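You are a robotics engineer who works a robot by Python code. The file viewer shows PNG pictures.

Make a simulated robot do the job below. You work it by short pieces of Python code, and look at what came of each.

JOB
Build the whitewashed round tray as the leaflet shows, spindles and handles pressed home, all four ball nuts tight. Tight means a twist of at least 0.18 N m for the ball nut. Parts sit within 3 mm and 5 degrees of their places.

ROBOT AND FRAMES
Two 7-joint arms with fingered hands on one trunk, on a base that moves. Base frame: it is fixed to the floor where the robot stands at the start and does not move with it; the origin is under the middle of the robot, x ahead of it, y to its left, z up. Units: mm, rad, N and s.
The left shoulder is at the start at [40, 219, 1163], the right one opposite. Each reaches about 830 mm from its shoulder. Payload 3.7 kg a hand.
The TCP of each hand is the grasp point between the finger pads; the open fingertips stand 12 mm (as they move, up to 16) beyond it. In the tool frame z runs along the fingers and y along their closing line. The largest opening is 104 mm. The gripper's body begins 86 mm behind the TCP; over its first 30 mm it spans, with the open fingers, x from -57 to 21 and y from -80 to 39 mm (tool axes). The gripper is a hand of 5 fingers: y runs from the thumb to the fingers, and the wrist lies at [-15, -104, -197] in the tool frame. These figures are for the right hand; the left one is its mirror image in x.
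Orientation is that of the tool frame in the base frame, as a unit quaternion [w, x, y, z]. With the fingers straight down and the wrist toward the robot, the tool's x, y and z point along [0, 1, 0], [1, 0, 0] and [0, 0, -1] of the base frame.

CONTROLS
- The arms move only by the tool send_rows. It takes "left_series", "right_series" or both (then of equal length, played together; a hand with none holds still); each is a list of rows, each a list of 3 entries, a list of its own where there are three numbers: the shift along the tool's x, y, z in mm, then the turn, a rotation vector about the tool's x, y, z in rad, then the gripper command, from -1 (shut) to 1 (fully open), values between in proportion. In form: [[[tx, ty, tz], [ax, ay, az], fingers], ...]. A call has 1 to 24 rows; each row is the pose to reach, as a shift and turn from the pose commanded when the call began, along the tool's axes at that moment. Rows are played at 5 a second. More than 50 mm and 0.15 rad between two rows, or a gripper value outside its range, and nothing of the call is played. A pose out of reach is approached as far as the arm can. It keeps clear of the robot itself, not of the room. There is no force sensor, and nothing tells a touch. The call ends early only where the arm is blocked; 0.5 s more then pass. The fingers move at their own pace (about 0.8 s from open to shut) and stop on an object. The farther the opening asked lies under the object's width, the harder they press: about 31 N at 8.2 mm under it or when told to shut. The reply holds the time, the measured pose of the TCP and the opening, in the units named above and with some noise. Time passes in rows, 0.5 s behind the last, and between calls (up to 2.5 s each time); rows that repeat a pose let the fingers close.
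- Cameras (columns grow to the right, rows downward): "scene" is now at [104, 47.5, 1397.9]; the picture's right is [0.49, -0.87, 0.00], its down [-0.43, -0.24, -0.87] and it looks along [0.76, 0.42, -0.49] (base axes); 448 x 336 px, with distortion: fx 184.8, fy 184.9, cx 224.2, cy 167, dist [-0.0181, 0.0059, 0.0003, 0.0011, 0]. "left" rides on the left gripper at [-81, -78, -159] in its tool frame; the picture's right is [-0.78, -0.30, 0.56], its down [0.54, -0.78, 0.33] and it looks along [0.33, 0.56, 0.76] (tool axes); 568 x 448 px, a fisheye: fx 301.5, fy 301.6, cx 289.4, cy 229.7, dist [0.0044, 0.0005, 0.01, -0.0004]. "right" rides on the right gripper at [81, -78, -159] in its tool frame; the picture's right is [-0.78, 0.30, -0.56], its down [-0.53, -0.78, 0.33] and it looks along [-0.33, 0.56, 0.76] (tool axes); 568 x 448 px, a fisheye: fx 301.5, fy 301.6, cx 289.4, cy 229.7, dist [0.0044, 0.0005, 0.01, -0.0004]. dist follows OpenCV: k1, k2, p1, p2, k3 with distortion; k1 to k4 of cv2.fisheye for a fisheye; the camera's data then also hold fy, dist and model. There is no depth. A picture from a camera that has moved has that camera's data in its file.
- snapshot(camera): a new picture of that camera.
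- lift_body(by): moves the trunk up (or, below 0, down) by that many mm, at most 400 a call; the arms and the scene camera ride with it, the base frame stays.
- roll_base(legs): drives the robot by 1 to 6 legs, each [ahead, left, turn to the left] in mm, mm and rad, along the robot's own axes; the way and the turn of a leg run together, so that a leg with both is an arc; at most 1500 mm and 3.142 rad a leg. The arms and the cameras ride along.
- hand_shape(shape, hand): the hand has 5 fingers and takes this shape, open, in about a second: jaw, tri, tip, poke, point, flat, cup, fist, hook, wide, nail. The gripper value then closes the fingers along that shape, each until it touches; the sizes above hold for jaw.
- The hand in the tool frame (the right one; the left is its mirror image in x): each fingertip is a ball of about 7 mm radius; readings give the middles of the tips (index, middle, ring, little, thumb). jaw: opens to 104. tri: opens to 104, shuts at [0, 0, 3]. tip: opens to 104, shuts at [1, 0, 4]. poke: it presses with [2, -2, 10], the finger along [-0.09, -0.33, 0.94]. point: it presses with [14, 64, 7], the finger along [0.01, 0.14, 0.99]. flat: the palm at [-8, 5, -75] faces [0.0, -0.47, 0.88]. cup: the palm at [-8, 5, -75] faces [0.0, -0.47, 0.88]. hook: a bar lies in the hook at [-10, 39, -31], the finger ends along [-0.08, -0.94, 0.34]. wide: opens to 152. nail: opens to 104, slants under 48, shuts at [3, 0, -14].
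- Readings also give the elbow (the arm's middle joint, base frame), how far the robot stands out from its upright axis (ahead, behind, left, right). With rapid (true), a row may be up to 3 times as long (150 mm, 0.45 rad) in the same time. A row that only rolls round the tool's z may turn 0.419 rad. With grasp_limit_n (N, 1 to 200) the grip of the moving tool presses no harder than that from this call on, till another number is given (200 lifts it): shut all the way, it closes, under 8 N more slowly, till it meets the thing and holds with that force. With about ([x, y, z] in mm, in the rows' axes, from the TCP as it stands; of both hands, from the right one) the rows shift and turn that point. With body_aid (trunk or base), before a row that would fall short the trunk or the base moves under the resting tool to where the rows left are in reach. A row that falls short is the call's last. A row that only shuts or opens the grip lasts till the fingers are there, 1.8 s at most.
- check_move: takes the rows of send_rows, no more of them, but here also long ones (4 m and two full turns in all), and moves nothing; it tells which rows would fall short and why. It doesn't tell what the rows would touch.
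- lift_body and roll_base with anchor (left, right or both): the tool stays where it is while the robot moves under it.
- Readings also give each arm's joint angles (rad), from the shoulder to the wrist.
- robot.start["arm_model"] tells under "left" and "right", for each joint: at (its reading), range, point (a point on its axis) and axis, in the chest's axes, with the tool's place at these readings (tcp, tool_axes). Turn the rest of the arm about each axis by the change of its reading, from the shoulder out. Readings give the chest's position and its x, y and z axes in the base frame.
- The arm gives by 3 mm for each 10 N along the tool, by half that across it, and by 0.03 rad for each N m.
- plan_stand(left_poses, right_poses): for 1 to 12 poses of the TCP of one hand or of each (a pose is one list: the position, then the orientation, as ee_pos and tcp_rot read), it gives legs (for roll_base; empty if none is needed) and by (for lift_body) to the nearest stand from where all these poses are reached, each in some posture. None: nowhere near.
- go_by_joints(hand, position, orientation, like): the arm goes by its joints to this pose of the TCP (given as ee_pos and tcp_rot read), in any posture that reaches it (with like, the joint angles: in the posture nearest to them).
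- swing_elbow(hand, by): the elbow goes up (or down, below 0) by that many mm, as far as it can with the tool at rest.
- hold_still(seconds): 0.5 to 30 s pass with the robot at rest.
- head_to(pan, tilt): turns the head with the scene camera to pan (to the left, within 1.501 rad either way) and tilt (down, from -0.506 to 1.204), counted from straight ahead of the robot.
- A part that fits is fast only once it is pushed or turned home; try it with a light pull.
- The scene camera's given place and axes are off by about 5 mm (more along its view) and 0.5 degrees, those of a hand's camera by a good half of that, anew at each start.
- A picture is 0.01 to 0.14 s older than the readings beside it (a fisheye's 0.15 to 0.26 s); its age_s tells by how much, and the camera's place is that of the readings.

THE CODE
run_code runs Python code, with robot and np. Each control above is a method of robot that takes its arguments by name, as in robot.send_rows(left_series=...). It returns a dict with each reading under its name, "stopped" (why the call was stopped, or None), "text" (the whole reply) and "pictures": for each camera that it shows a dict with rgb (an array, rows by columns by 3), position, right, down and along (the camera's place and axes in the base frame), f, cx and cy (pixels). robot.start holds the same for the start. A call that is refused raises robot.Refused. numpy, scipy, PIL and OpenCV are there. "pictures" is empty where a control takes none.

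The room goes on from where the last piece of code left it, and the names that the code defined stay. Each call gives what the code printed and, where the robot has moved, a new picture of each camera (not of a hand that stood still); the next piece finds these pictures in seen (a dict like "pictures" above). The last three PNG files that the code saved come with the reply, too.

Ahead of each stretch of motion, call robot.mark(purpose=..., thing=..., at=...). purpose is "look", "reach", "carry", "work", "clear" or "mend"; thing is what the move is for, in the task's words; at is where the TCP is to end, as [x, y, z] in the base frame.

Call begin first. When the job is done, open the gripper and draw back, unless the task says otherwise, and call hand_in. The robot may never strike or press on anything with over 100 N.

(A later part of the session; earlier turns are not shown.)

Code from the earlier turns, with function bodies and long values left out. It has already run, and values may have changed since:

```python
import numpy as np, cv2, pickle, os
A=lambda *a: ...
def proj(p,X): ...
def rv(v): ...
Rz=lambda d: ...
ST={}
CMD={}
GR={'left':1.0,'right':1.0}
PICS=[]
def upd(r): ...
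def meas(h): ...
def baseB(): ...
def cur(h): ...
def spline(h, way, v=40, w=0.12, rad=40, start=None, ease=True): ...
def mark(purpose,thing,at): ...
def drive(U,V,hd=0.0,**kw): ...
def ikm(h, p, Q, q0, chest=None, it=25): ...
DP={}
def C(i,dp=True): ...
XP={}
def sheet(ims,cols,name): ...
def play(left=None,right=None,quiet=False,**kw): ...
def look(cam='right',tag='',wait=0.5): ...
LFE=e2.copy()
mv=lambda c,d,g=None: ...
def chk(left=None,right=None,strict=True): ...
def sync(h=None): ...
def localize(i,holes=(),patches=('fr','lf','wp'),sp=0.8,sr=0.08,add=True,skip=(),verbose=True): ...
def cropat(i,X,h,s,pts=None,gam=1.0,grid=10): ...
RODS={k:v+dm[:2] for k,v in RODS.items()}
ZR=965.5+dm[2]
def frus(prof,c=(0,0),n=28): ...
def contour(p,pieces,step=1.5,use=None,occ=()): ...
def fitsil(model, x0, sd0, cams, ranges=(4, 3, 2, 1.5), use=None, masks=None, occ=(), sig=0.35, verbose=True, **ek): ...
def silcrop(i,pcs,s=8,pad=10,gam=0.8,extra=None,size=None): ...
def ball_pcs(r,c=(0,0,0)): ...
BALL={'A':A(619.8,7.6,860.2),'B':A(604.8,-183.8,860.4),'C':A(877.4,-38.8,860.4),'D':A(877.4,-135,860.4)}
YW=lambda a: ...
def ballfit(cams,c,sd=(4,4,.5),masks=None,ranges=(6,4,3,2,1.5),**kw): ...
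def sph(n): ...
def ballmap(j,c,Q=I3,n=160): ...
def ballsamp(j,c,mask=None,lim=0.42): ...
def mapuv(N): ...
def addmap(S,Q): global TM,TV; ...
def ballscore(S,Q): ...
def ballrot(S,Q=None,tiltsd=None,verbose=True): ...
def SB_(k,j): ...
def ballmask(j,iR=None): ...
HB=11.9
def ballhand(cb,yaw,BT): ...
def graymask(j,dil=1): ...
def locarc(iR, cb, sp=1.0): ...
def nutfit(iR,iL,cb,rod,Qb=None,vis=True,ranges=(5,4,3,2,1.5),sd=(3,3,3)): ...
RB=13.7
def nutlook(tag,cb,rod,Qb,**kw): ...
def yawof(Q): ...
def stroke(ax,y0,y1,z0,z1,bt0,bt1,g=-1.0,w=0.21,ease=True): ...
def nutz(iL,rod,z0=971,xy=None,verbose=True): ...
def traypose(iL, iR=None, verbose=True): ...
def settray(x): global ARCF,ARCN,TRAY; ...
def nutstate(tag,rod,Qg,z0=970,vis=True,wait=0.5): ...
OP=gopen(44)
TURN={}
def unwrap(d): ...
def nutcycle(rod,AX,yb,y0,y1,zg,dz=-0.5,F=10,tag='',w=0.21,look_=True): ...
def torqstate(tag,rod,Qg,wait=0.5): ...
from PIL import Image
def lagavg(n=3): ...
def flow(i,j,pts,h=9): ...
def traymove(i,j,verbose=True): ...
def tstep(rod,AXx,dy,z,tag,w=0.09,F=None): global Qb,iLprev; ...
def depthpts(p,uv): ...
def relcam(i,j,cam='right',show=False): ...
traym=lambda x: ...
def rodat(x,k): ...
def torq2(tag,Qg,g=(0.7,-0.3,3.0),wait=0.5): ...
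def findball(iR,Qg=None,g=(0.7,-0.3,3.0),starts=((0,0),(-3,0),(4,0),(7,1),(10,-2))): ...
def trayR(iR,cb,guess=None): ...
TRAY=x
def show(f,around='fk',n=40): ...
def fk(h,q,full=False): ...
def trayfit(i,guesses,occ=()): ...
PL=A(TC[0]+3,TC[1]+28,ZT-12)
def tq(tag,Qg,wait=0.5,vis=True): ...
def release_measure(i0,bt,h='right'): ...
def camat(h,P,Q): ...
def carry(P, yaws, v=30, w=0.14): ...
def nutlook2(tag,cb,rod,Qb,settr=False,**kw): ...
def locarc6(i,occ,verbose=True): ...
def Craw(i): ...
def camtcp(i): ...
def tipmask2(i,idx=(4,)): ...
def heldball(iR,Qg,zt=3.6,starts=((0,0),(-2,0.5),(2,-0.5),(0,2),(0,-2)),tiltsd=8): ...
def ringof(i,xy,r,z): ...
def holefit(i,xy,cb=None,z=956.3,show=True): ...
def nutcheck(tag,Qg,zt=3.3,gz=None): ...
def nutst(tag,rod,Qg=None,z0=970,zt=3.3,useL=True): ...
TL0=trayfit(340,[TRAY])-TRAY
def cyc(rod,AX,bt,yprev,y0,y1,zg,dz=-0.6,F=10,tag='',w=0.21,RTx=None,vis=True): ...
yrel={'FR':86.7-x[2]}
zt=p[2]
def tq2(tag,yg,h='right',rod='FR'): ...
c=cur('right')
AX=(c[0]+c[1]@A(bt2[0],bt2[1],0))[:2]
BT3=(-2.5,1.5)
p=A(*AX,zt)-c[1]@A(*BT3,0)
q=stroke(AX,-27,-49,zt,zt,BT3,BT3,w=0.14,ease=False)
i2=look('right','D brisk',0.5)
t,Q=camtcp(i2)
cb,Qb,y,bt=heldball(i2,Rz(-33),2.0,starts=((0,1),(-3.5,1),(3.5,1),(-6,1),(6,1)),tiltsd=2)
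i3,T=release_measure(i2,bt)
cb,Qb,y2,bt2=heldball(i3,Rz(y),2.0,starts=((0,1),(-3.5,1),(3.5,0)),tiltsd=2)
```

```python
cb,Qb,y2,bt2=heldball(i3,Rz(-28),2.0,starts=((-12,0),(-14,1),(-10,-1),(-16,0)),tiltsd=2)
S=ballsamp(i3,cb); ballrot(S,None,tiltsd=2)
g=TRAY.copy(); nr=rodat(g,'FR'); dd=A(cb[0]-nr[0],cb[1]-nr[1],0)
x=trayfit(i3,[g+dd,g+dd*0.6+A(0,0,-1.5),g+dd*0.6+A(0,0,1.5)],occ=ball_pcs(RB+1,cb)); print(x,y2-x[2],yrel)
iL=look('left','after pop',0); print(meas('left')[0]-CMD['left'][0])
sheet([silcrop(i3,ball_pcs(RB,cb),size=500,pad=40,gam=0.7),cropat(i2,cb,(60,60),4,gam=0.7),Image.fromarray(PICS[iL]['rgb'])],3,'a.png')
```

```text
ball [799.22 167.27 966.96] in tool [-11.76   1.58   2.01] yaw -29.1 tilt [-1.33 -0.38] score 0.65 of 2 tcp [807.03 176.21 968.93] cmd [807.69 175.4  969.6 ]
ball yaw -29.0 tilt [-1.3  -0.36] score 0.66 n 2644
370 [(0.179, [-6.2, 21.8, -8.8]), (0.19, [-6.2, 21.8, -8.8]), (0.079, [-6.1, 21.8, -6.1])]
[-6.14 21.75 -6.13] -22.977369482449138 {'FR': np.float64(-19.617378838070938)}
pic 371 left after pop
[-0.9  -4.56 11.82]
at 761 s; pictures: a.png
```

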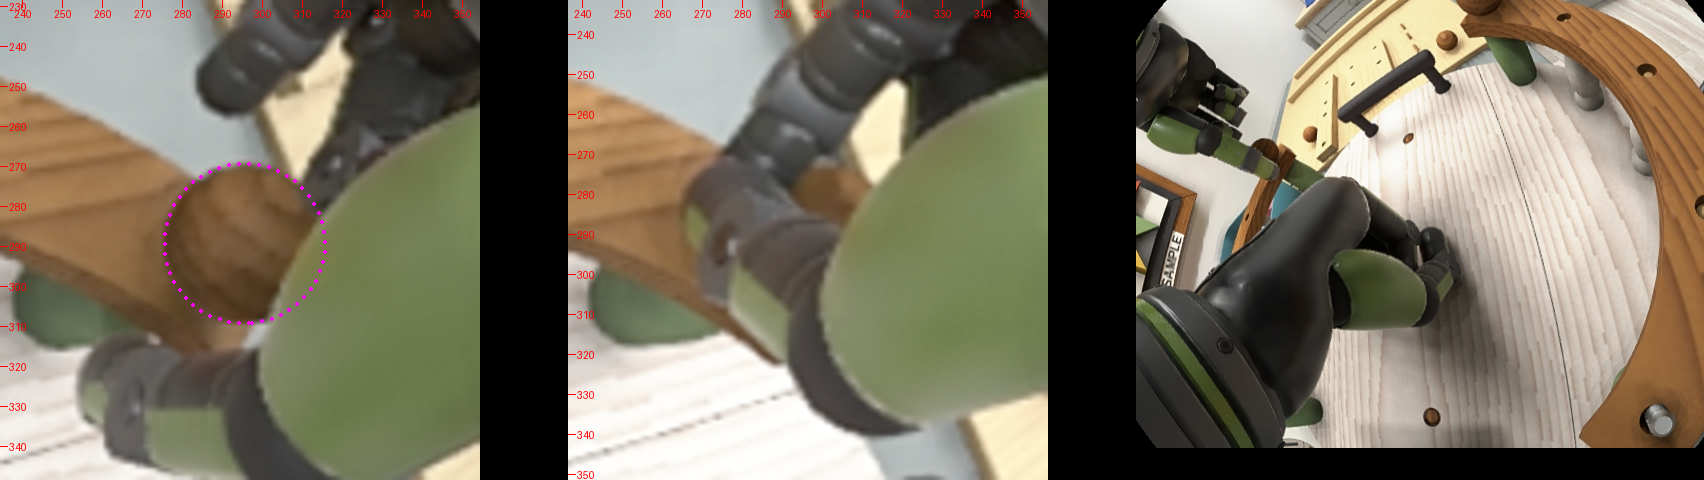

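```python
Cc=A(BALL['C']); BT=A(0.0,0.4,3.3); pC,QC=ballhand(Cc+A(-2.0,-0.8,0),-80,BT)
mark('clear','ball nut',cur('right')[0]+A(0,0,40))
c=cur('right'); WL=A(715,425,1005)
pr=[mv(c,(-3,-3,8),0.2),mv(c,(-3,-5,24),0.6),mv(c,(-1,-12,38),1.0)]
pl=spline('left',[(PL+A(0,4,75),YW(-83),1.0),(WL,YW(-70),1.0)],v=24); print(len(pl))
play(left=pl[:3],right=pr,quiet=True)
r=robot.hand_shape(shape='tri',hand='right'); upd(r); GR['right']=1.0
mark('reach','ball nut',pC+A(0,0,30)); c=cur('right')
pr=spline('right',[(A(835,70,1000),YW(-62),0.4),(pC+A(-6,14,80),YW(-77),OP),(pC+A(0,0,30),QC,OP)],v=36,w=0.12); pl=pl[3:]
n=max(len(pr),len(pl)); pl=pl+[pl[-1]]*(n-len(pl)); pr=pr+[pr[-1]]*(n-len(pr)); print(np.array([p[0] for p in pr]).round(0).tolist())
chk(left=pl,right=pr); play(left=pl,right=pr)
iR=look('right','C hover'); iL=look('left','tray after FR',0); t,Q=camtcp(iR)
cb=ballfit([C(iR)],Cc,sd=(3,3,.2),masks=[tipmask2(iR)]); Qb,yC=ballrot(ballsamp(iR,cb),Rz(0),tiltsd=2); print('C',cb,'tcp',t,'cmd',CMD['right'][0],'in tool',Q.T@(cb-t))
localize(iL,[],patches=('lf','wp'),add=False); x=trayfit(iL,[[-5,22,-9],[-5,25,-7],[-3,22,-7],[-7,20,-8]]); print(x-TL0)
sheet([silcrop(iR,ball_pcs(RB,cb),size=500,pad=40,gam=0.7),silcrop(iL,traym(x),size=700,pad=10)],2,'a.png')
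```

```text
10
[[811.0, 148.0, 1006.0], [821.0, 116.0, 1004.0], [831.0, 85.0, 999.0], [841.0, 55.0, 989.0], [850.0, 28.0, 975.0], [860.0, 1.0, 958.0], [868.0, -20.0, 936.0], [874.0, -34.0, 909.0], [875.0, -39.0, 893.0]]
pic 372 right C hover
pic 373 left tray after FR
fit [876.92 -37.49 860.18] sd [0.1  0.13 0.19] n [77] med 0.18
ball yaw 0.3 tilt [-0.89 -0.25] score 0.86 n 2920
C [876.92 -37.49 860.18] tcp [875.64 -37.13 892.95] cmd [875.43 -38.86 893.37] in tool [ 1.36  0.62 32.76]
loc 373 10 med 0.24 max 2.28 [ 0.5   0.16  0.3   0.02 -0.06  0.07] []
373 [(0.04, [-4.4, 22.3, -9.6]), (0.04, [-4.4, 22.3, -9.6]), (0.04, [-4.4, 22.3, -9.6]), (0.04, [-4.4, 22.3, -9.6])]
[-4.75 22.37 -9.21]
at 767 s; pictures: scene, right, left, a.png
```

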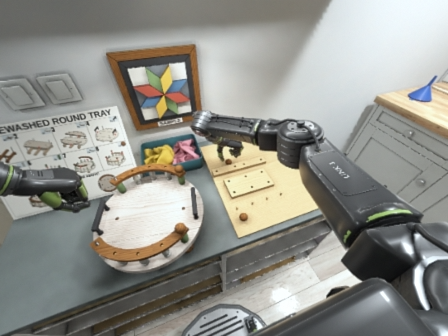

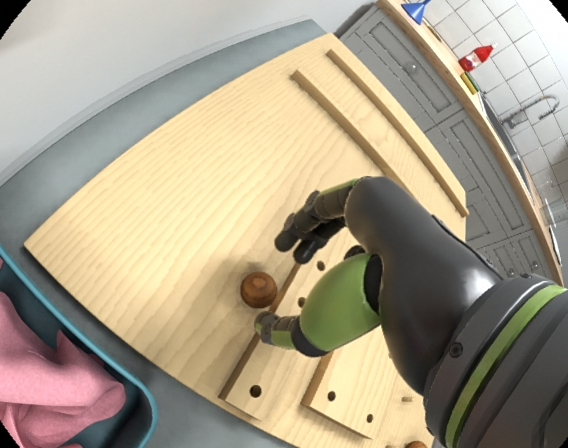

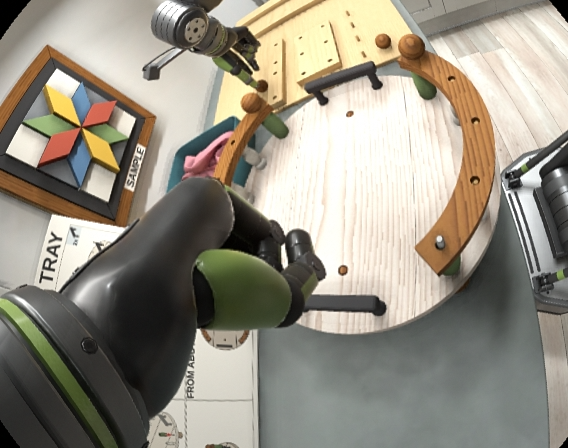

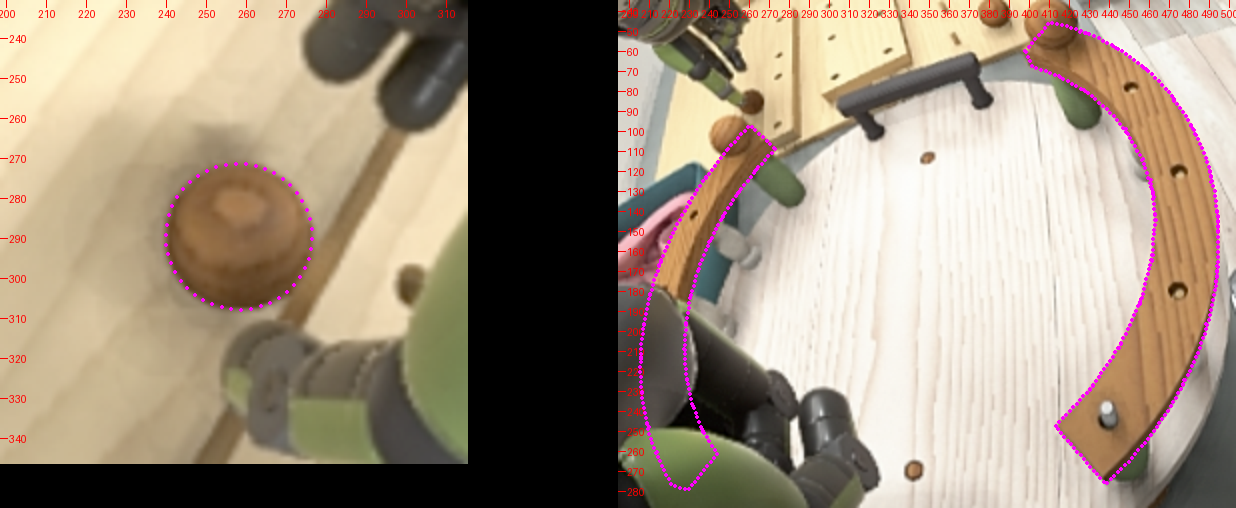

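```python
settray(x-TL0); print(RODS)
c=cur('right'); p=c[0]+QC@A(1.0,0.1,29.6); mark('reach','ball nut',p)
play(right=[(p+A(0,0,19),QC,OP),(p+A(0,0,7),QC,OP),(p,QC,OP)],quiet=True)
iR=look('right','C down'); t,Q=camtcp(iR); cb=ballfit([C(iR)],Cc,sd=(3,3,.2),masks=[tipmask2(iR)]); b=Q.T@(cb-t); print('in tool',b)
assert abs(b[0])<2.2 and abs(b[1]-0.5)<2.5
ROD='FL'; play(right=[(p,QC,-1.0)],grasp_limit_n=10,quiet=True); print(ST['right_opening'],np.array(ST['right_fingertips'])[[0,1,4]].tolist())
pF,QF=ballhand(A(*RODS['FL'],ZR+HB+6),115,BT); mark('carry','ball nut',pF)
p0=p+A(0,0,18); pr=[(p+A(0,0,7),QC,-1.0),(p0,QC,-1.0)]+carry([p0,p0+A(-5,8,55),A(850,20,1000),A(830,70,1014)],(-80,20))
chk(right=pr); play(right=pr,quiet=True); print(baseB(),ST['stands out'])
drive(262,410,0); sync(); print(baseB(),cur('right')[0],cur('left')[0],ST['right_opening'])
```

```text
{'FL': array([833.29, 366.87]), 'FR': array([801.08, 168.21]), 'NL': array([626.96, 400.78]), 'NR': array([594.64, 202.4 ])}
pic 374 right C down
fit [877.07 -37.96 860.19] sd [0.11 0.14 0.19] n [77] med 0.20
in tool [0.35 1.63 4.28]
21.3 [[9.2, 18.1, 3.8], [-8.9, 16.9, 3.4], [0.5, -20.0, 3.3]]
(np.float64(252.71726673943218), np.float64(192.62853654573274), np.float64(-0.002519142918809225)) [637.0, 324.0, 537.0, 467.0]
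base [262.04 415.6   -0.  ] None
sync left [ 724.46  644.35 1004.23] d [-0.34  0.43  0.13] [-0.03  0.02  0.01] meas-cmd [ 0.34 -0.43 -0.13] [ 0.03 -0.02 -0.01]
sync right [ 840.31  290.39 1015.24] d [-0.55 -0.39 -0.16] [0.14 0.04 0.14] meas-cmd [0.55 0.39 0.16] [-0.14 -0.04 -0.14]
(np.float64(262.0411617016624), np.float64(415.5965947575163), np.float64(-0.004519142918809227)) [ 840.31  290.39 1015.24] [ 724.46  644.35 1004.23] 20.2
at 775 s; pictures: scene, right, left
```

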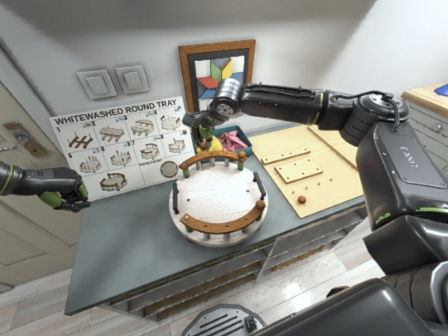

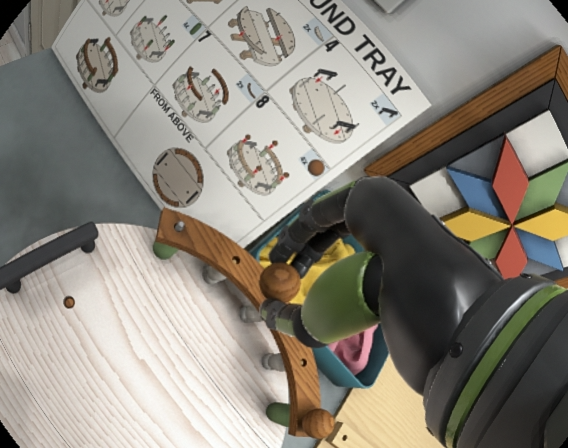

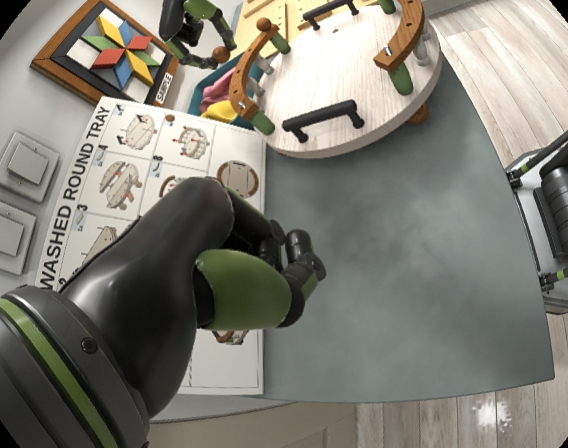

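```python
print(LFE)
iR=look('right','C carried'); iL=look('left','watch FL',0); localize(iR,[],patches=('lf','wp'),add=False); localize(iL,[],patches=('lf','wp'),add=False)
t,Q=camtcp(iR); occ=ball_pcs(RB+1,t+Q@BT)
xr=trayfit(iR,[TRAY],occ=occ); xl=trayfit(iL,[TRAY],occ=occ); print(xr,xl,TRAY)
locarc6(iR,occ); locarc6(iL,occ)
cb,Qb,yC,bt=heldball(iR,Rz(100),3.5)
cs=ballfit([C(iR),C(iL)],cb,sd=(3,3,3),masks=[tipmask2(iR),graymask(iL,1)],ranges=(3,2,1.5)); t,Q=camtcp(iR); print('stereo',cs,Q.T@(cs-t))
rr,im=holefit(iR,RODS['FL']); r1=fitsil(lambda x:[frus([(3,957.5),(3,ZR-1),(2,ZR)],x,n=14)],RODS['FL'],[1.5,1.5],[C(iL),C(iR)],ranges=(2,1.5,1.5),minG=4); print(RODS['FL'])
rp=[frus([(3,956.3),(3,ZR-1),(2,ZR)],r1[0],n=14)]
sheet([im,silcrop(iR,rp,size=500,pad=8,gam=0.8),silcrop(iL,rp,size=500,pad=8,gam=0.8),silcrop(iL,ball_pcs(RB,cs),size=500,pad=12,gam=0.8)],4,'a.png')
```

```text
[0.47 0.   0.88]
pic 375 right C carried
pic 376 left watch FL
loc 375 23 med 0.10 max 2.09 [ 0.17 -0.17 -0.66 -0.11  0.01  0.01] []
loc 376 20 med 0.07 max 0.88 [ 0.36 -0.27 -0.08 -0.03 -0.02  0.08] []
375 [(0.061, [-5.2, 22.0, -9.5])]
376 [(0.085, [-4.5, 21.1, -9.5])]
[-5.2  22.04 -9.52] [-4.52 21.12 -9.52] [-4.75 22.37 -9.21]
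locarc6 375 [-0.29 -1.06 -0.25 -0.01 -0.01 -0.33] [0.22 0.24 0.26 0.11 0.12 0.08]
locarc6 376 [ 1.64 -1.69 -0.13  0.03 -0.07 -0.21] [0.5  0.44 0.5  0.07 0.09 0.09]
ball [ 840.35  291.85 1011.95] in tool [0.96 0.66 3.37] yaw 99.9 tilt [ 1.4  -2.71] score 0.78 of 1 tcp [ 840.07  290.72 1015.32] cmd [ 840.31  290.39 1015.24]
fit [ 840.49  291.8  1011.73] sd [0.2  0.11 0.28] n [68, 24] med 0.15
stereo [ 840.49  291.8  1011.73] [0.86 0.78 3.6 ]
hole [834.91 367.55] r 4.03 rod [833.69 367.06]
fit [832.86 366.87] sd [0.22 0.19] n [11, 20] med 0.45
[833.29 366.87]
at 776 s; pictures: scene
```

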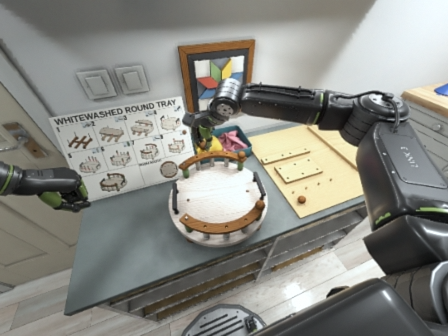

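```python
sheet([im,silcrop(iR,rp,size=500,pad=8,gam=0.8),silcrop(iL,rp,size=500,pad=8,gam=0.8),silcrop(iL,ball_pcs(RB,cs),size=500,pad=12,gam=0.8)],2,'b.png')
```

```text
at 776 s; pictures: b.png
```

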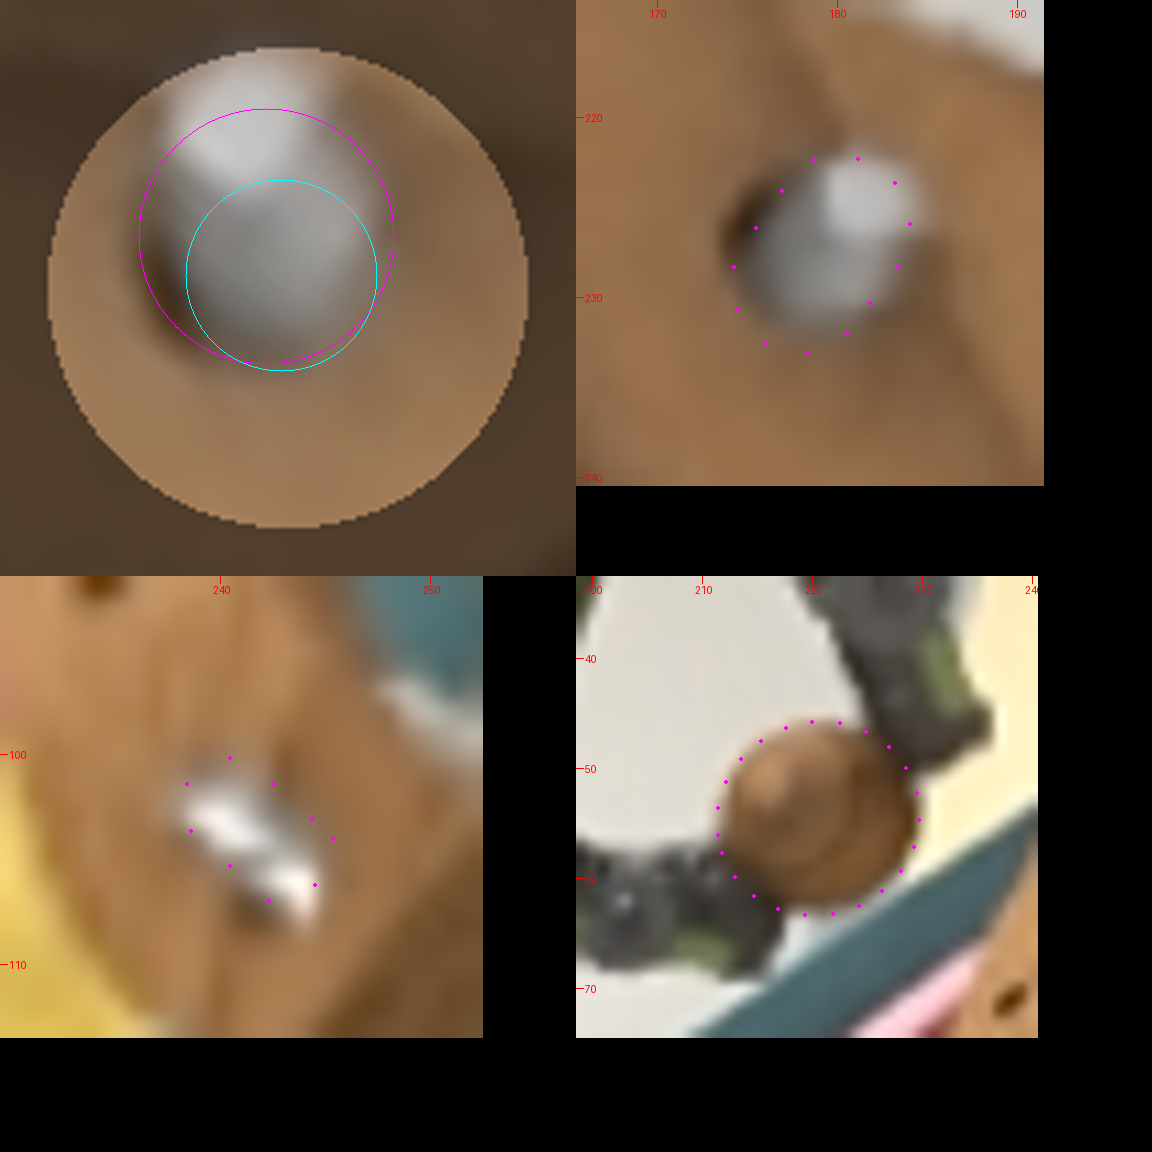

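```python
RT=A(833.6,367.0); btC=A(0.86,0.78,3.6); Qt=rv(np.radians(A(0,0,0)))
pF,QF=ballhand(A(*RT,ZR+HB+6),115,btC); pF=pF+A(-1.2,-0.4,0); c=cur('right'); mark('carry','ball nut',pF)
pr=carry([c[0],A(836,335,1008),pF+A(0,-3,7),pF],(20,115)); chk(right=pr); play(right=pr,quiet=True); print(ST['right_joint angles'])
iR=look('right','C above FL'); i_ref=iR; DP[iR]=np.zeros(6)
for k in range(2): t,Q=camtcp(iR); locarc6(iR,ball_pcs(RB+1,t+Q@btC))
cb,Qb,yC,bt=heldball(iR,Rz(195),3.6); rr,im=holefit(iR,RT,cb); print('err',cb-A(*RT,ZR+HB))
sheet([silcrop(iR,ball_pcs(RB,cb),size=700,pad=22,gam=0.7,extra=np.r_[ringof(iR,RT,3.8,956.3),contour(C(iR),traym(TRAY),step=4)[:,4:6]]),im],2,'a.png')
```

```text
[1.501, 0.145, -1.344, 0.621, 2.0, -1.611, -1.51]
pic 377 right C above FL
locarc6 377 [ 1.21 -1.62  0.62  0.02  0.08 -0.1 ] [0.2  0.25 0.32 0.11 0.08 0.09]
locarc6 377 [ 0.09 -0.53  0.25  0.05 -0.05 -0.16] [0.19 0.27 0.33 0.11 0.09 0.09]
ball [832.94 367.17 984.  ] in tool [1.63 0.57 3.66] yaw -166.4 tilt [ 2.78 -1.03] score 0.73 of 2 tcp [834.66 367.37 987.66] cmd [833.51 366.26 987.71]
hole [834.01 367.69] r 3.88 rod [834.01 367.69]
err [-0.66  0.17  5.89]
at 779 s; pictures: scene, right, a.png
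```

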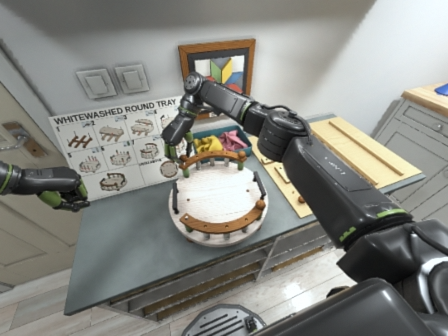

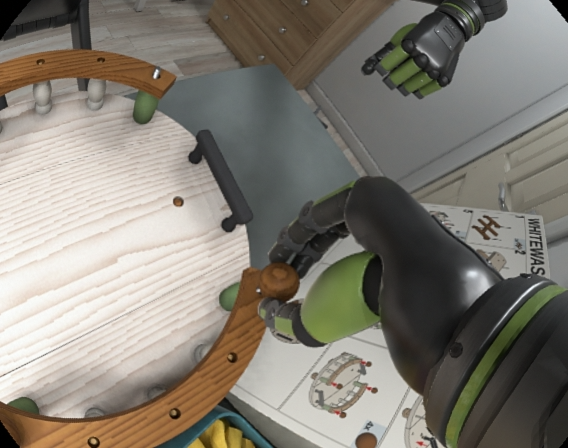

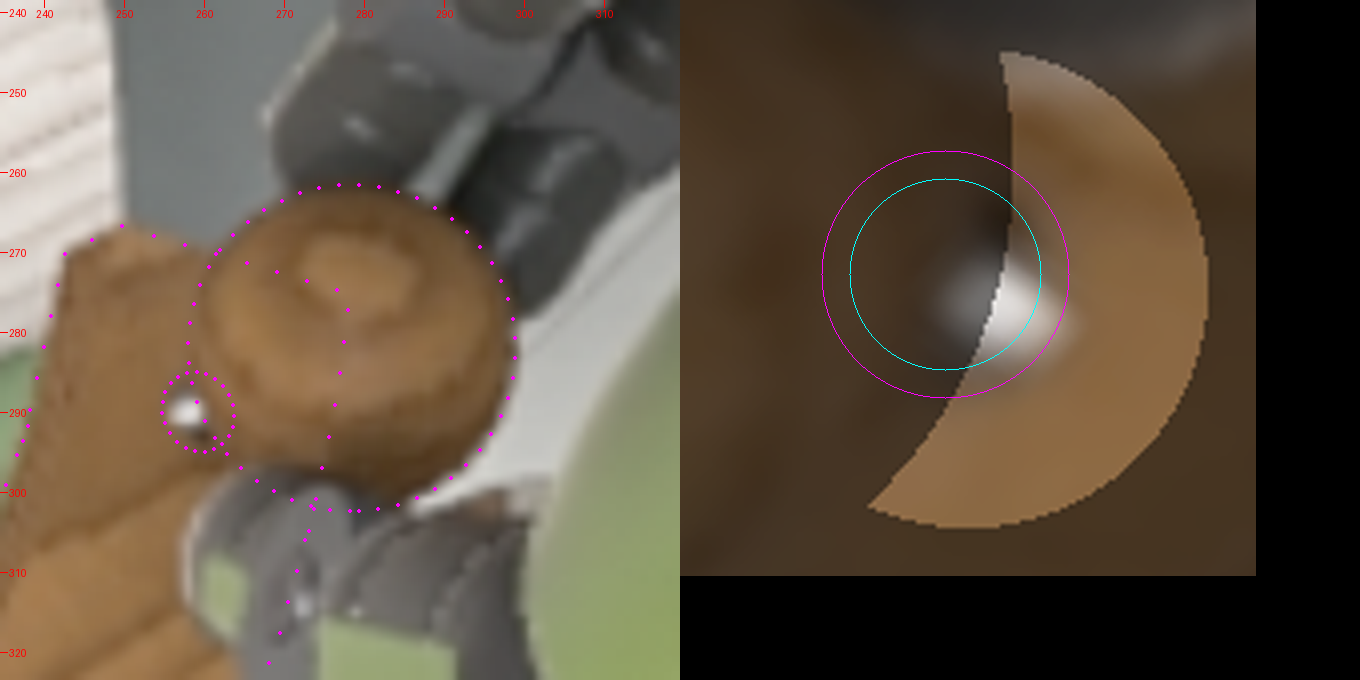

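```python
mouth=Qb@A(0,0,-HB); print(mouth)
RT=A(833.75,367.2); e=cb[:2]+0.6*mouth[:2]-RT; c=cur('right'); p=c[0]-A(*e,0); print(e); mark('carry','ball nut',A(p[0],p[1],975))
play(right=[(A(p[0],p[1],z),c[1],-1.0) for z in (985,982.5,980.5,978.5,976.8,975.4)],quiet=True); print(meas('right')[0]-CMD['right'][0])
def nutcheck(tag,Qg,zt=3.3,b0=(0,0.6)):
    iR=look('right',tag); DP[iR]=DP[i_ref].copy()
    for k in range(2): t,Q=camtcp(iR); locarc6(iR,ball_pcs(RB+1,t+Q@A(*b0,zt)),False)
    cb,Qb,y,bt=heldball(iR,Qg,zt); print('dp',DP[iR],'err',cb-A(*RT,ZR+HB),PICS[iR]['tips'][[0,1,4]].tolist())
    silcrop(iR,ball_pcs(RB,cb),size=700,pad=22,gam=0.7,extra=np.r_[ringof(iR,RT,3.8,956.3),contour(C(iR),traym(TRAY),step=4)[:,4:6]]).save('a.png')
    return iR,cb,Qb,y,bt
iR,cb,Qb,yC,bt=nutcheck('C on FL',Qb,3.6,(1.5,0.6))
```

```text
[  0.21   0.58 -11.88]
[-0.68  0.32]
[-0.2  -0.12 -0.6 ]
pic 378 right C on FL
ball [832.08 369.22 970.1 ] in tool [1.29 1.41 3.69] yaw -166.6 tilt [ 0.69 -0.07] score 0.73 of 3 tcp [833.84 368.51 973.8 ] cmd [834.19 365.94 975.4 ]
dp [-2.31  4.71 -1.89 -0.25 -0.12 -0.26] err [-1.67  2.02 -8.01] [[9.6, 17.6, 3.9], [-8.7, 16.4, 4.6], [0.1, -17.5, 2.9]]
at 782 s; pictures: scene, right, a.png
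```

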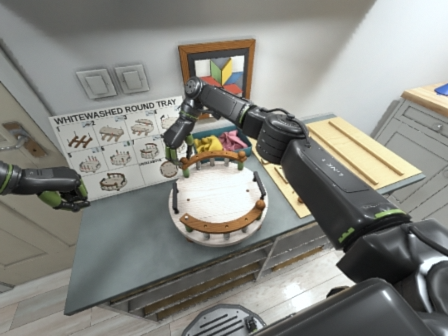

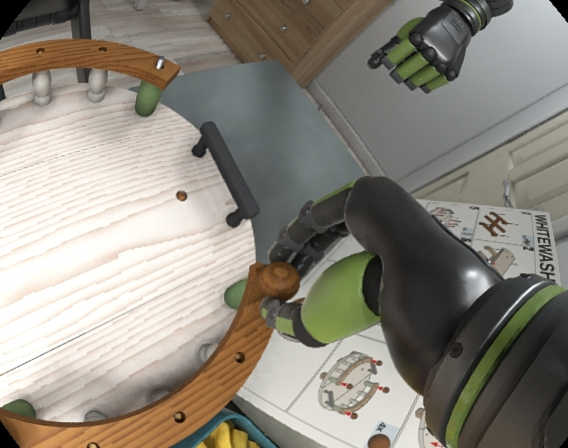

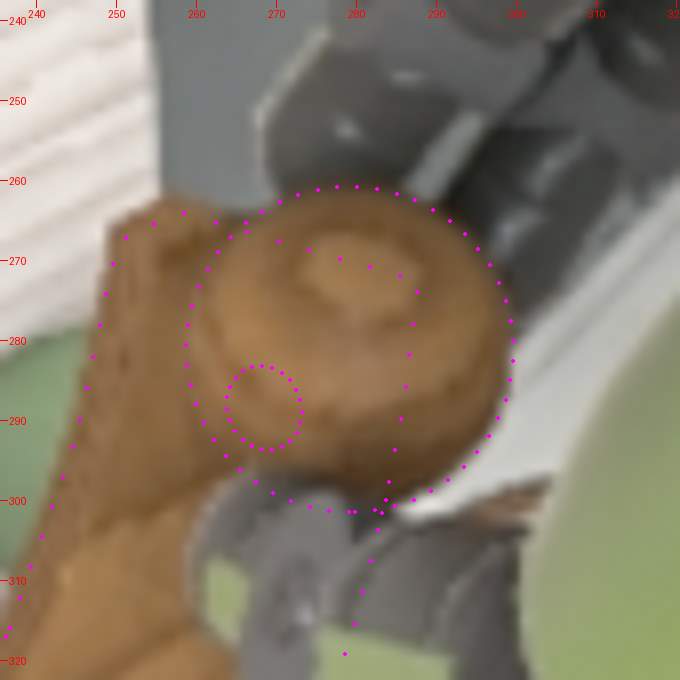

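```python
c=cur('right'); btC=(1.2,1.0); AX=(c[0]+c[1]@A(*btC,0))[:2]; print(AX)
p1=[(A(c[0][0],c[0][1],973.3),c[1],-1.0)]; p2=stroke(AX,115,-95,973.3,972.7,btC,btC,w=0.21); mark('work','ball nut',p2[-1][0])
chk(right=p1+p2); play(right=p1,quiet=True); play(right=p2); print(ST['right_joint angles'])
DP.pop(376); localize(376,[],patches=('lf','wp'),add=False,verbose=False); TL0=trayfit(376,[TRAY])-TRAY
iR,iL,xt,Qb,y,bt=nutst('C stroke 1','FL',Rz(yC-205)); TURN['FL']=-((yC-y)%360); print(TURN)
locarc6(iL,ball_pcs(RB+1,A(*RT,971)),False); z=nutz(iL,'FL',971.5,xy=RT)
sheet([cropat(iR,A(*RT,971),(50,45),6,gam=0.7),silcrop(iL,ball_pcs(RB,A(*RT,z)),size=540,pad=14,gam=0.8)],2,'a.png')
```

```text
[832.68 366.34]
[1.581, -0.182, -1.674, 0.654, 1.244, -2.012, 2.41]
376 [(0.085, [-4.5, 21.1, -9.5])]
pic 379 right C stroke 1
pic 380 left 
380 [(0.09, [-4.4, 21.1, -9.4])]
ball [832.59 364.74 968.9 ] in tool [1.16 2.72 2.88] yaw -12.8 tilt [-1.27 -1.93] score 0.71 of 3 tcp [831.67 367.54 971.79] cmd [831.57 367.44 972.7 ]
tray [-4.62 22.36 -9.06] tips [[9.7, 17.8, 3.9], [-8.6, 16.4, 3.4], [-0.1, -17.3, 3.0]] 20.7
{'NR': -1565, 'FR': np.float64(-1566.9334555729329), 'FL': np.float64(-206.199281381265)}
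pic 380 nut z 971.75 side -0.42 [0.51 0.68]
at 788 s; pictures: scene, right, a.png
```

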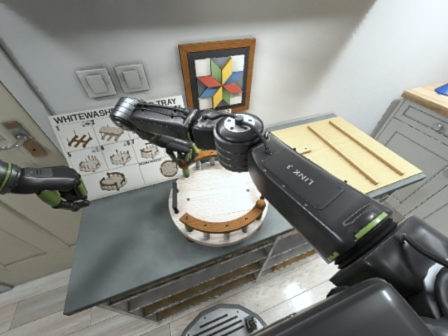

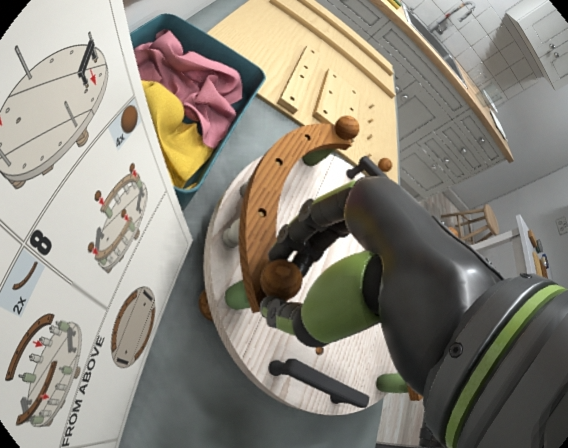

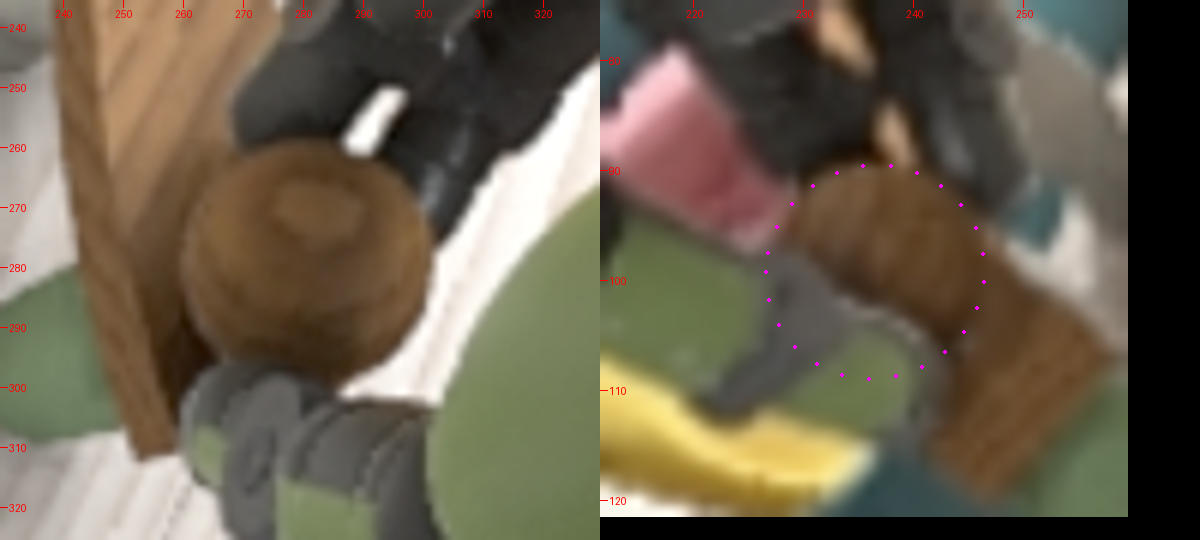

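```python
btC=(0.2,0.6)
y,iR,iL=cyc('FL',AX,btC,y,116,-94,974.2,-0.8,tag='C stroke 2')
c=cur('right'); play(right=[mv(c,(0,0,1.5)),mv(c,(0,0,3))]); iL2=look('left','pull'); print('z err',meas('right')[0]-CMD['right'][0],'ball flow',flow(iL,iL2,[proj(C(iL),A(*RT,979))],4),'rail',flow(iL,iL2,[proj(C(iL),A(*RT,956)+A(-10,8,0))],5))
locarc6(iL2,ball_pcs(RB+1,A(*RT,971)),False); locarc6(iL2,ball_pcs(RB+1,A(*RT,971)),False); nutz(iL2,'FL',972,xy=RT)
```

```text
closed 20.5 [[8.6, 17.0, 3.9], [-8.7, 17.2, 4.0], [0.5, -19.2, 2.9]]
pic 381 right C stroke 2
pic 382 left 
382 [(0.09, [-4.6, 21.3, -9.2])]
ball [832.31 367.21 971.8 ] in tool [0.35 0.73 2.93] yaw 142.1 tilt [ 0.07 -0.89] score 0.65 of 1 tcp [832.02 367.97 974.73] cmd [832.52 366.95 973.4 ]
tray [-4.82 22.6  -8.89] tips [[8.4, 15.4, 3.1], [-9.1, 15.5, 3.6], [0.4, -18.9, 3.2]] 20.2
nut turned -205 of -210, total -411
pic 382 nut z 970.09 side -0.80 [0.87 1.05]
pic 383 left pull
z err [-0.72  0.14 -2.7 ] ball flow [[-0.41  0.19]] rail [[-0.16  0.25]]
pic 383 nut z 970.09 side -1.22 [0.53 0.79]
at 802 s; pictures: scene, a.png
```

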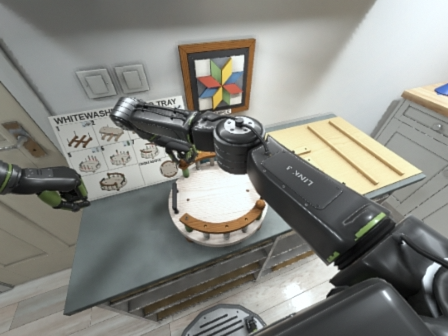

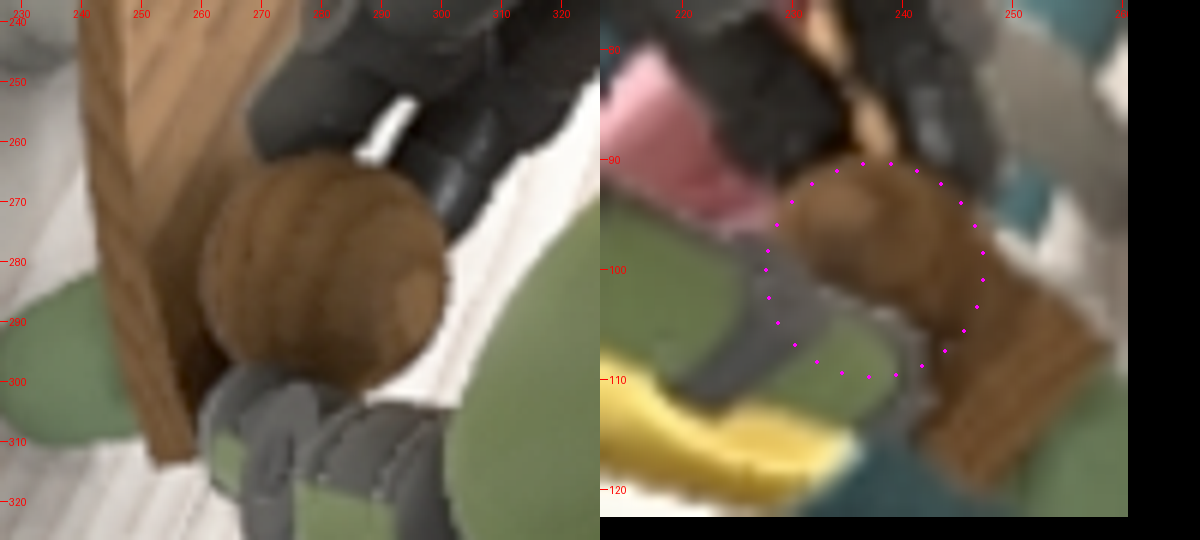

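```python
for k in range(4):
    yp=y; y,iR,iL=cyc('FL',AX,btC,y,116,-94,973.8-0.58*k,-0.55,tag='C stroke %d'%(k+3))
    if (yp-y)%360<190: print('slip'); break
```

```text
closed 22.7 [[8.1, 18.2, 4.2], [-8.3, 16.9, 3.9], [-0.1, -18.7, 2.8]]
pic 384 right C stroke 3
pic 385 left 
385 [(0.092, [-4.3, 21.6, -9.3])]
ball [832.19 366.97 969.37] in tool [0.49 0.9  2.9 ] yaw -61.4 tilt [-1.08 -0.81] score 0.68 of 1 tcp [831.76 367.9  972.27] cmd [832.52 366.95 973.25]
tray [-4.56 22.87 -8.99] tips [[8.5, 16.9, 3.8], [-9.2, 15.5, 4.2], [-1.0, -19.3, 3.2]] 19.2
nut turned -204 of -210, total -615
pic 385 nut z 970.14 side -0.38 [0.52 0.64]
closed 20.3 [[9.5, 16.3, 4.4], [-8.9, 16.1, 4.6], [0.0, -18.7, 3.1]]
pic 386 right C stroke 4
pic 387 left 
387 [(0.089, [-4.3, 21.5, -9.4])]
ball [832.44 366.52 969.02] in tool [0.17 0.95 2.93] yaw 90.9 tilt [-0.86 -0.46] score 0.75 of 1 tcp [832.34 367.51 971.94] cmd [832.52 366.95 972.67]
tray [-4.5  22.73 -9.08] tips [[9.5, 16.3, 4.4], [-8.4, 15.6, 4.2], [-0.5, -19.1, 3.4]] 18.2
nut turned -208 of -210, total -822
pic 387 nut z 969.79 side -0.28 [0.47 0.75]
closed 18.5 [[8.7, 17.1, 5.6], [-8.5, 17.0, 4.3], [0.6, -19.6, 2.6]]
pic 388 right C stroke 5
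pic 389 left 
389 [(0.089, [-4.4, 21.7, -9.2])]
ball [832.24 366.67 968.08] in tool [-0.31  1.    2.9 ] yaw -118.5 tilt [-1.1  -0.09] score 0.62 of 1 tcp [832.62 367.67 970.98] cmd [832.52 366.95 972.09]
tray [-4.59 22.93 -8.91] tips [[9.7, 15.5, 3.7], [-8.7, 16.9, 4.1], [0.7, -19.1, 3.4]] 20.0
nut turned -209 of -210, total -1032
pic 389 nut z 970.08 side -0.66 [0.62 0.76]
closed 20.3 [[9.0, 15.9, 4.3], [-8.7, 16.3, 4.7], [0.4, -19.2, 3.0]]
pic 390 right C stroke 6
pic 391 left 
391 [(0.091, [-4.5, 21.7, -9.2])]
ball [834.3  367.75 968.01] in tool [0.66 0.75 2.95] yaw 35.5 tilt [-0.26 -1.76] score 0.72 of 1 tcp [833.69 368.53 970.96] cmd [832.52 366.95 971.51]
tray [-4.75 22.95 -8.94] tips [[9.0, 15.9, 4.3], [-8.7, 16.3, 4.7], [-1.4, -18.7, 2.0]] 20.3
nut turned -206 of -210, total -1238
pic 391 nut z 969.34 side -0.45 [0.62 0.78]
at 850 s; pictures: scene, right, a.png
```

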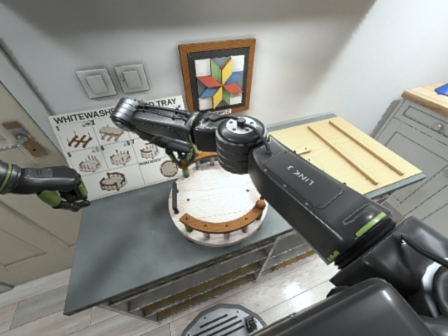

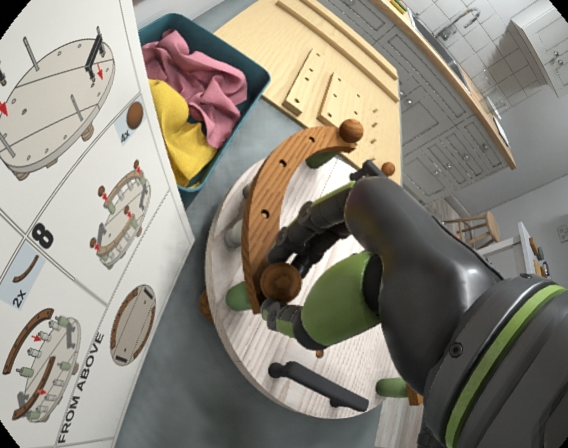

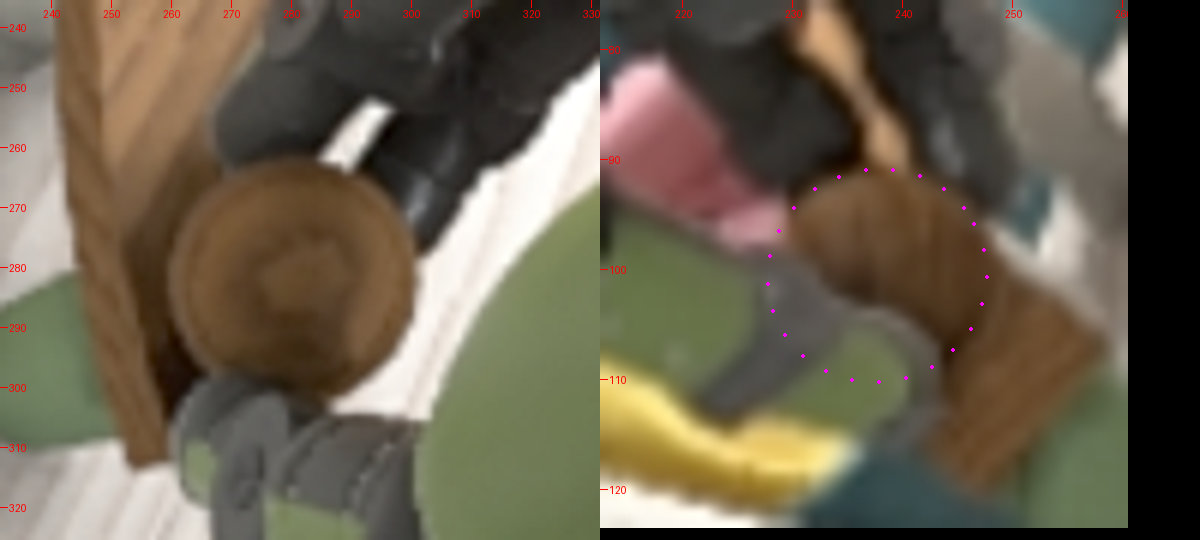

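```python
yp=y; y,iR,iL=cyc('FL',AX,btC,y,120,-94,971.5,-0.5,tag='C stroke 7'); yFL=y; print(ST['right_joint angles'])
Ac=A(BALL['A'])
for yw in (-40,-20,0,20): print(yw,ikm('right',Ac+A(0,0,3.3),YW(yw),A(ST['right_joint angles'])))
for yw in (148,100,40,-20,-62): print(yw,ikm('right',A(*RODS['NL'],972),YW(yw),A(1.9,0.3,-1.9,2.2,1.0,-1.3,1.5-np.radians(yw-30))))
```

```text
closed 23.2 [[9.3, 18.3, 3.8], [-9.0, 17.3, 5.2], [-0.3, -18.1, 2.4]]
pic 392 right C stroke 7
pic 393 left 
393 [(0.091, [-4.5, 21.6, -9.3])]
ball [832.49 366.69 967.31] in tool [0.17 1.47 2.97] yaw -171.8 tilt [-1.5  -0.65] score 0.70 of 1 tcp [832.42 368.17 970.28] cmd [832.52 366.95 971.  ]
tray [-4.73 22.82 -8.99] tips [[8.4, 17.2, 3.5], [-9.0, 17.3, 5.2], [0.3, -18.1, 2.3]] 21.1
nut turned -207 of -214, total -1445
pic 393 nut z 967.58 side 0.06 [0.46 0.72]
[1.606, -0.183, -1.721, 0.656, 1.29, -1.995, 2.393]
-40 (array([ 1.  ,  1.53, -1.47,  2.3 ,  0.55, -1.28,  1.74]), np.float64(0.02327837279250395), np.float64(0.0028715922320446388))
-20 (array([ 0.98,  1.64, -1.49,  2.27,  0.56, -0.93,  1.4 ]), np.float64(0.027493669218190967), np.float64(0.003427953663619865))
0 (array([ 0.98,  1.71, -1.49,  2.19,  0.76, -0.62,  0.92]), np.float64(0.18984680402283763), np.float64(0.02541882042432835))
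20 (array([ 0.98,  1.72, -1.48,  2.08,  1.33, -0.46,  0.1 ]), np.float64(0.24631247541185697), np.float64(0.030955356429620648))
148 (array([ 1.47,  0.38, -1.47,  1.6 ,  2.11, -1.51, -1.37]), np.float64(0.02617705580886284), np.float64(0.006784293490956744))
100 (array([ 1.38,  0.61, -1.38,  1.96,  1.74, -1.12, -0.47]), np.float64(0.17048787268841203), np.float64(0.03889751586219479))
40 (array([ 1.56,  0.6 , -1.6 ,  2.3 ,  0.97, -1.23,  1.11]), np.float64(0.1255299646092484), np.float64(0.019453473419703937))
-20 (array([ 1.97,  0.13, -1.92,  2.17,  1.28, -1.57,  2.39]), np.float64(0.1756072447627839), np.float64(0.032382522967760244))
-62 (array([ 2.08, -0.09, -2.03,  1.87,  1.78, -1.61,  2.85]), np.float64(0.023516066699125864), np.float64(0.005624551412266356))
at 862 s; pictures: scene, a.png
```

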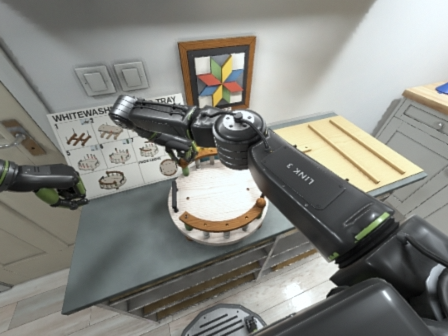

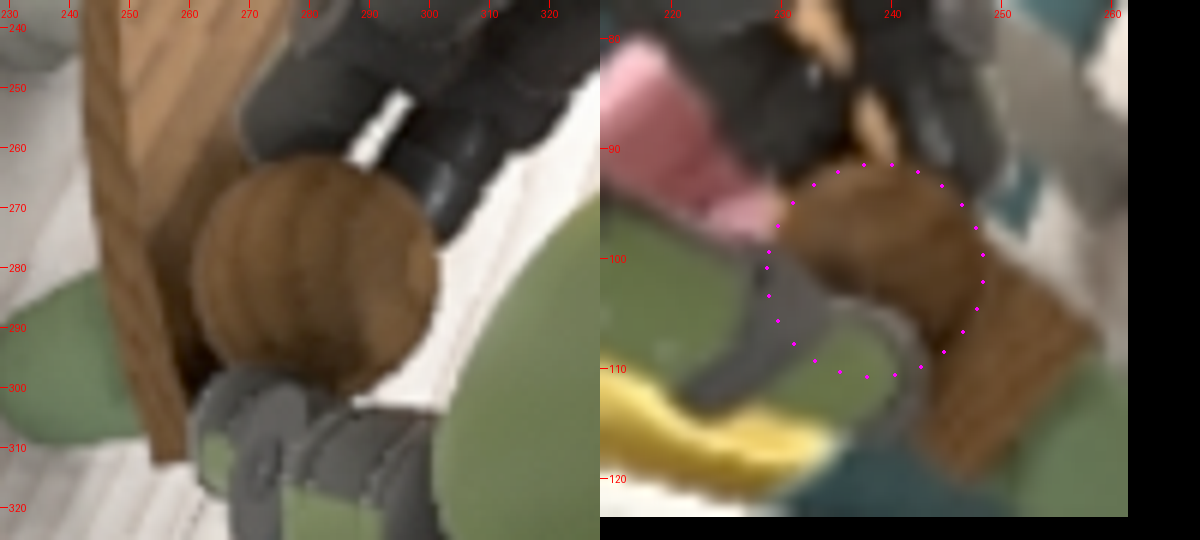

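```python
print({k:XP[k].round(0).tolist() for k in XP if np.linalg.norm(XP[k][:2]-Ac[:2])<110})
BT=A(0.2,0.6,3.5); YA=25; pA,QA=ballhand(Ac+A(-0.6,-0.6,0),YA,BT); c=cur('right'); mark('clear','ball nut',c[0]+A(0,0,35))
play(right=[(c[0],c[1],OP)],quiet=True); mark('reach','ball nut',pA+A(0,0,30))
pr=spline('right',[(c[0]+A(-3,-4,36),YW(-90),OP),(A(705,160,1008),YW(-25),OP),(pA+A(8,20,85),YW(YA-6),OP),(pA+A(0,0,30),QA,OP)],v=40,w=0.13)
print(len(pr),np.array([p[0] for p in pr]).round(0).tolist()); chk(right=pr); play(right=pr,quiet=True); print(ST['right_joint angles'])
iR=look('right','A hover'); t,Q=camtcp(iR)
cb=ballfit([C(iR)],Ac,sd=(3,3,.2),masks=[tipmask2(iR)]); Qb,yA=ballrot(ballsamp(iR,cb),Rz(79),tiltsd=2); b=Q.T@(cb-t); print('A',cb,'tcp',t,'cmd',CMD['right'][0],'in tool',b)
silcrop(iR,ball_pcs(RB,cb),size=500,pad=40,gam=0.7).save('a.png')
```

```text
{'g2': [661.0, -45.0, 898.0], 'bA': [620.0, 8.0, 860.0], 'g1': [661.0, 13.0, 898.0]}
19 [[831.0, 365.0, 990.0], [821.0, 349.0, 1003.0], [809.0, 329.0, 1007.0], [795.0, 307.0, 1007.0], [782.0, 285.0, 1007.0], [768.0, 263.0, 1007.0], [755.0, 241.0, 1008.0], [741.0, 219.0, 1008.0], [728.0, 197.0, 1008.0], [714.0, 175.0, 1007.0], [701.0, 153.0, 1003.0], [689.0, 132.0, 996.0], [676.0, 111.0, 986.0], [664.0, 89.0, 976.0], [651.0, 68.0, 967.0], [639.0, 47.0, 957.0], [629.0, 28.0, 939.0], [621.0, 13.0, 911.0], [619.0, 7.0, 894.0]]
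[1.682, 1.778, -1.979, 2.084, 1.499, -0.681, -0.164]
pic 394 right A hover
fit [619.79   6.87 860.03] sd [0.14 0.09 0.19] n [76] med 0.09
ball yaw 79.0 tilt [ 0.06 -0.85] score 0.85 n 2923
A [619.79   6.87 860.03] tcp [617.42   6.62 893.9 ] cmd [618.78   6.54 893.51] in tool [-0.72  2.19 33.87]
at 869 s; pictures: scene, right, a.png
```

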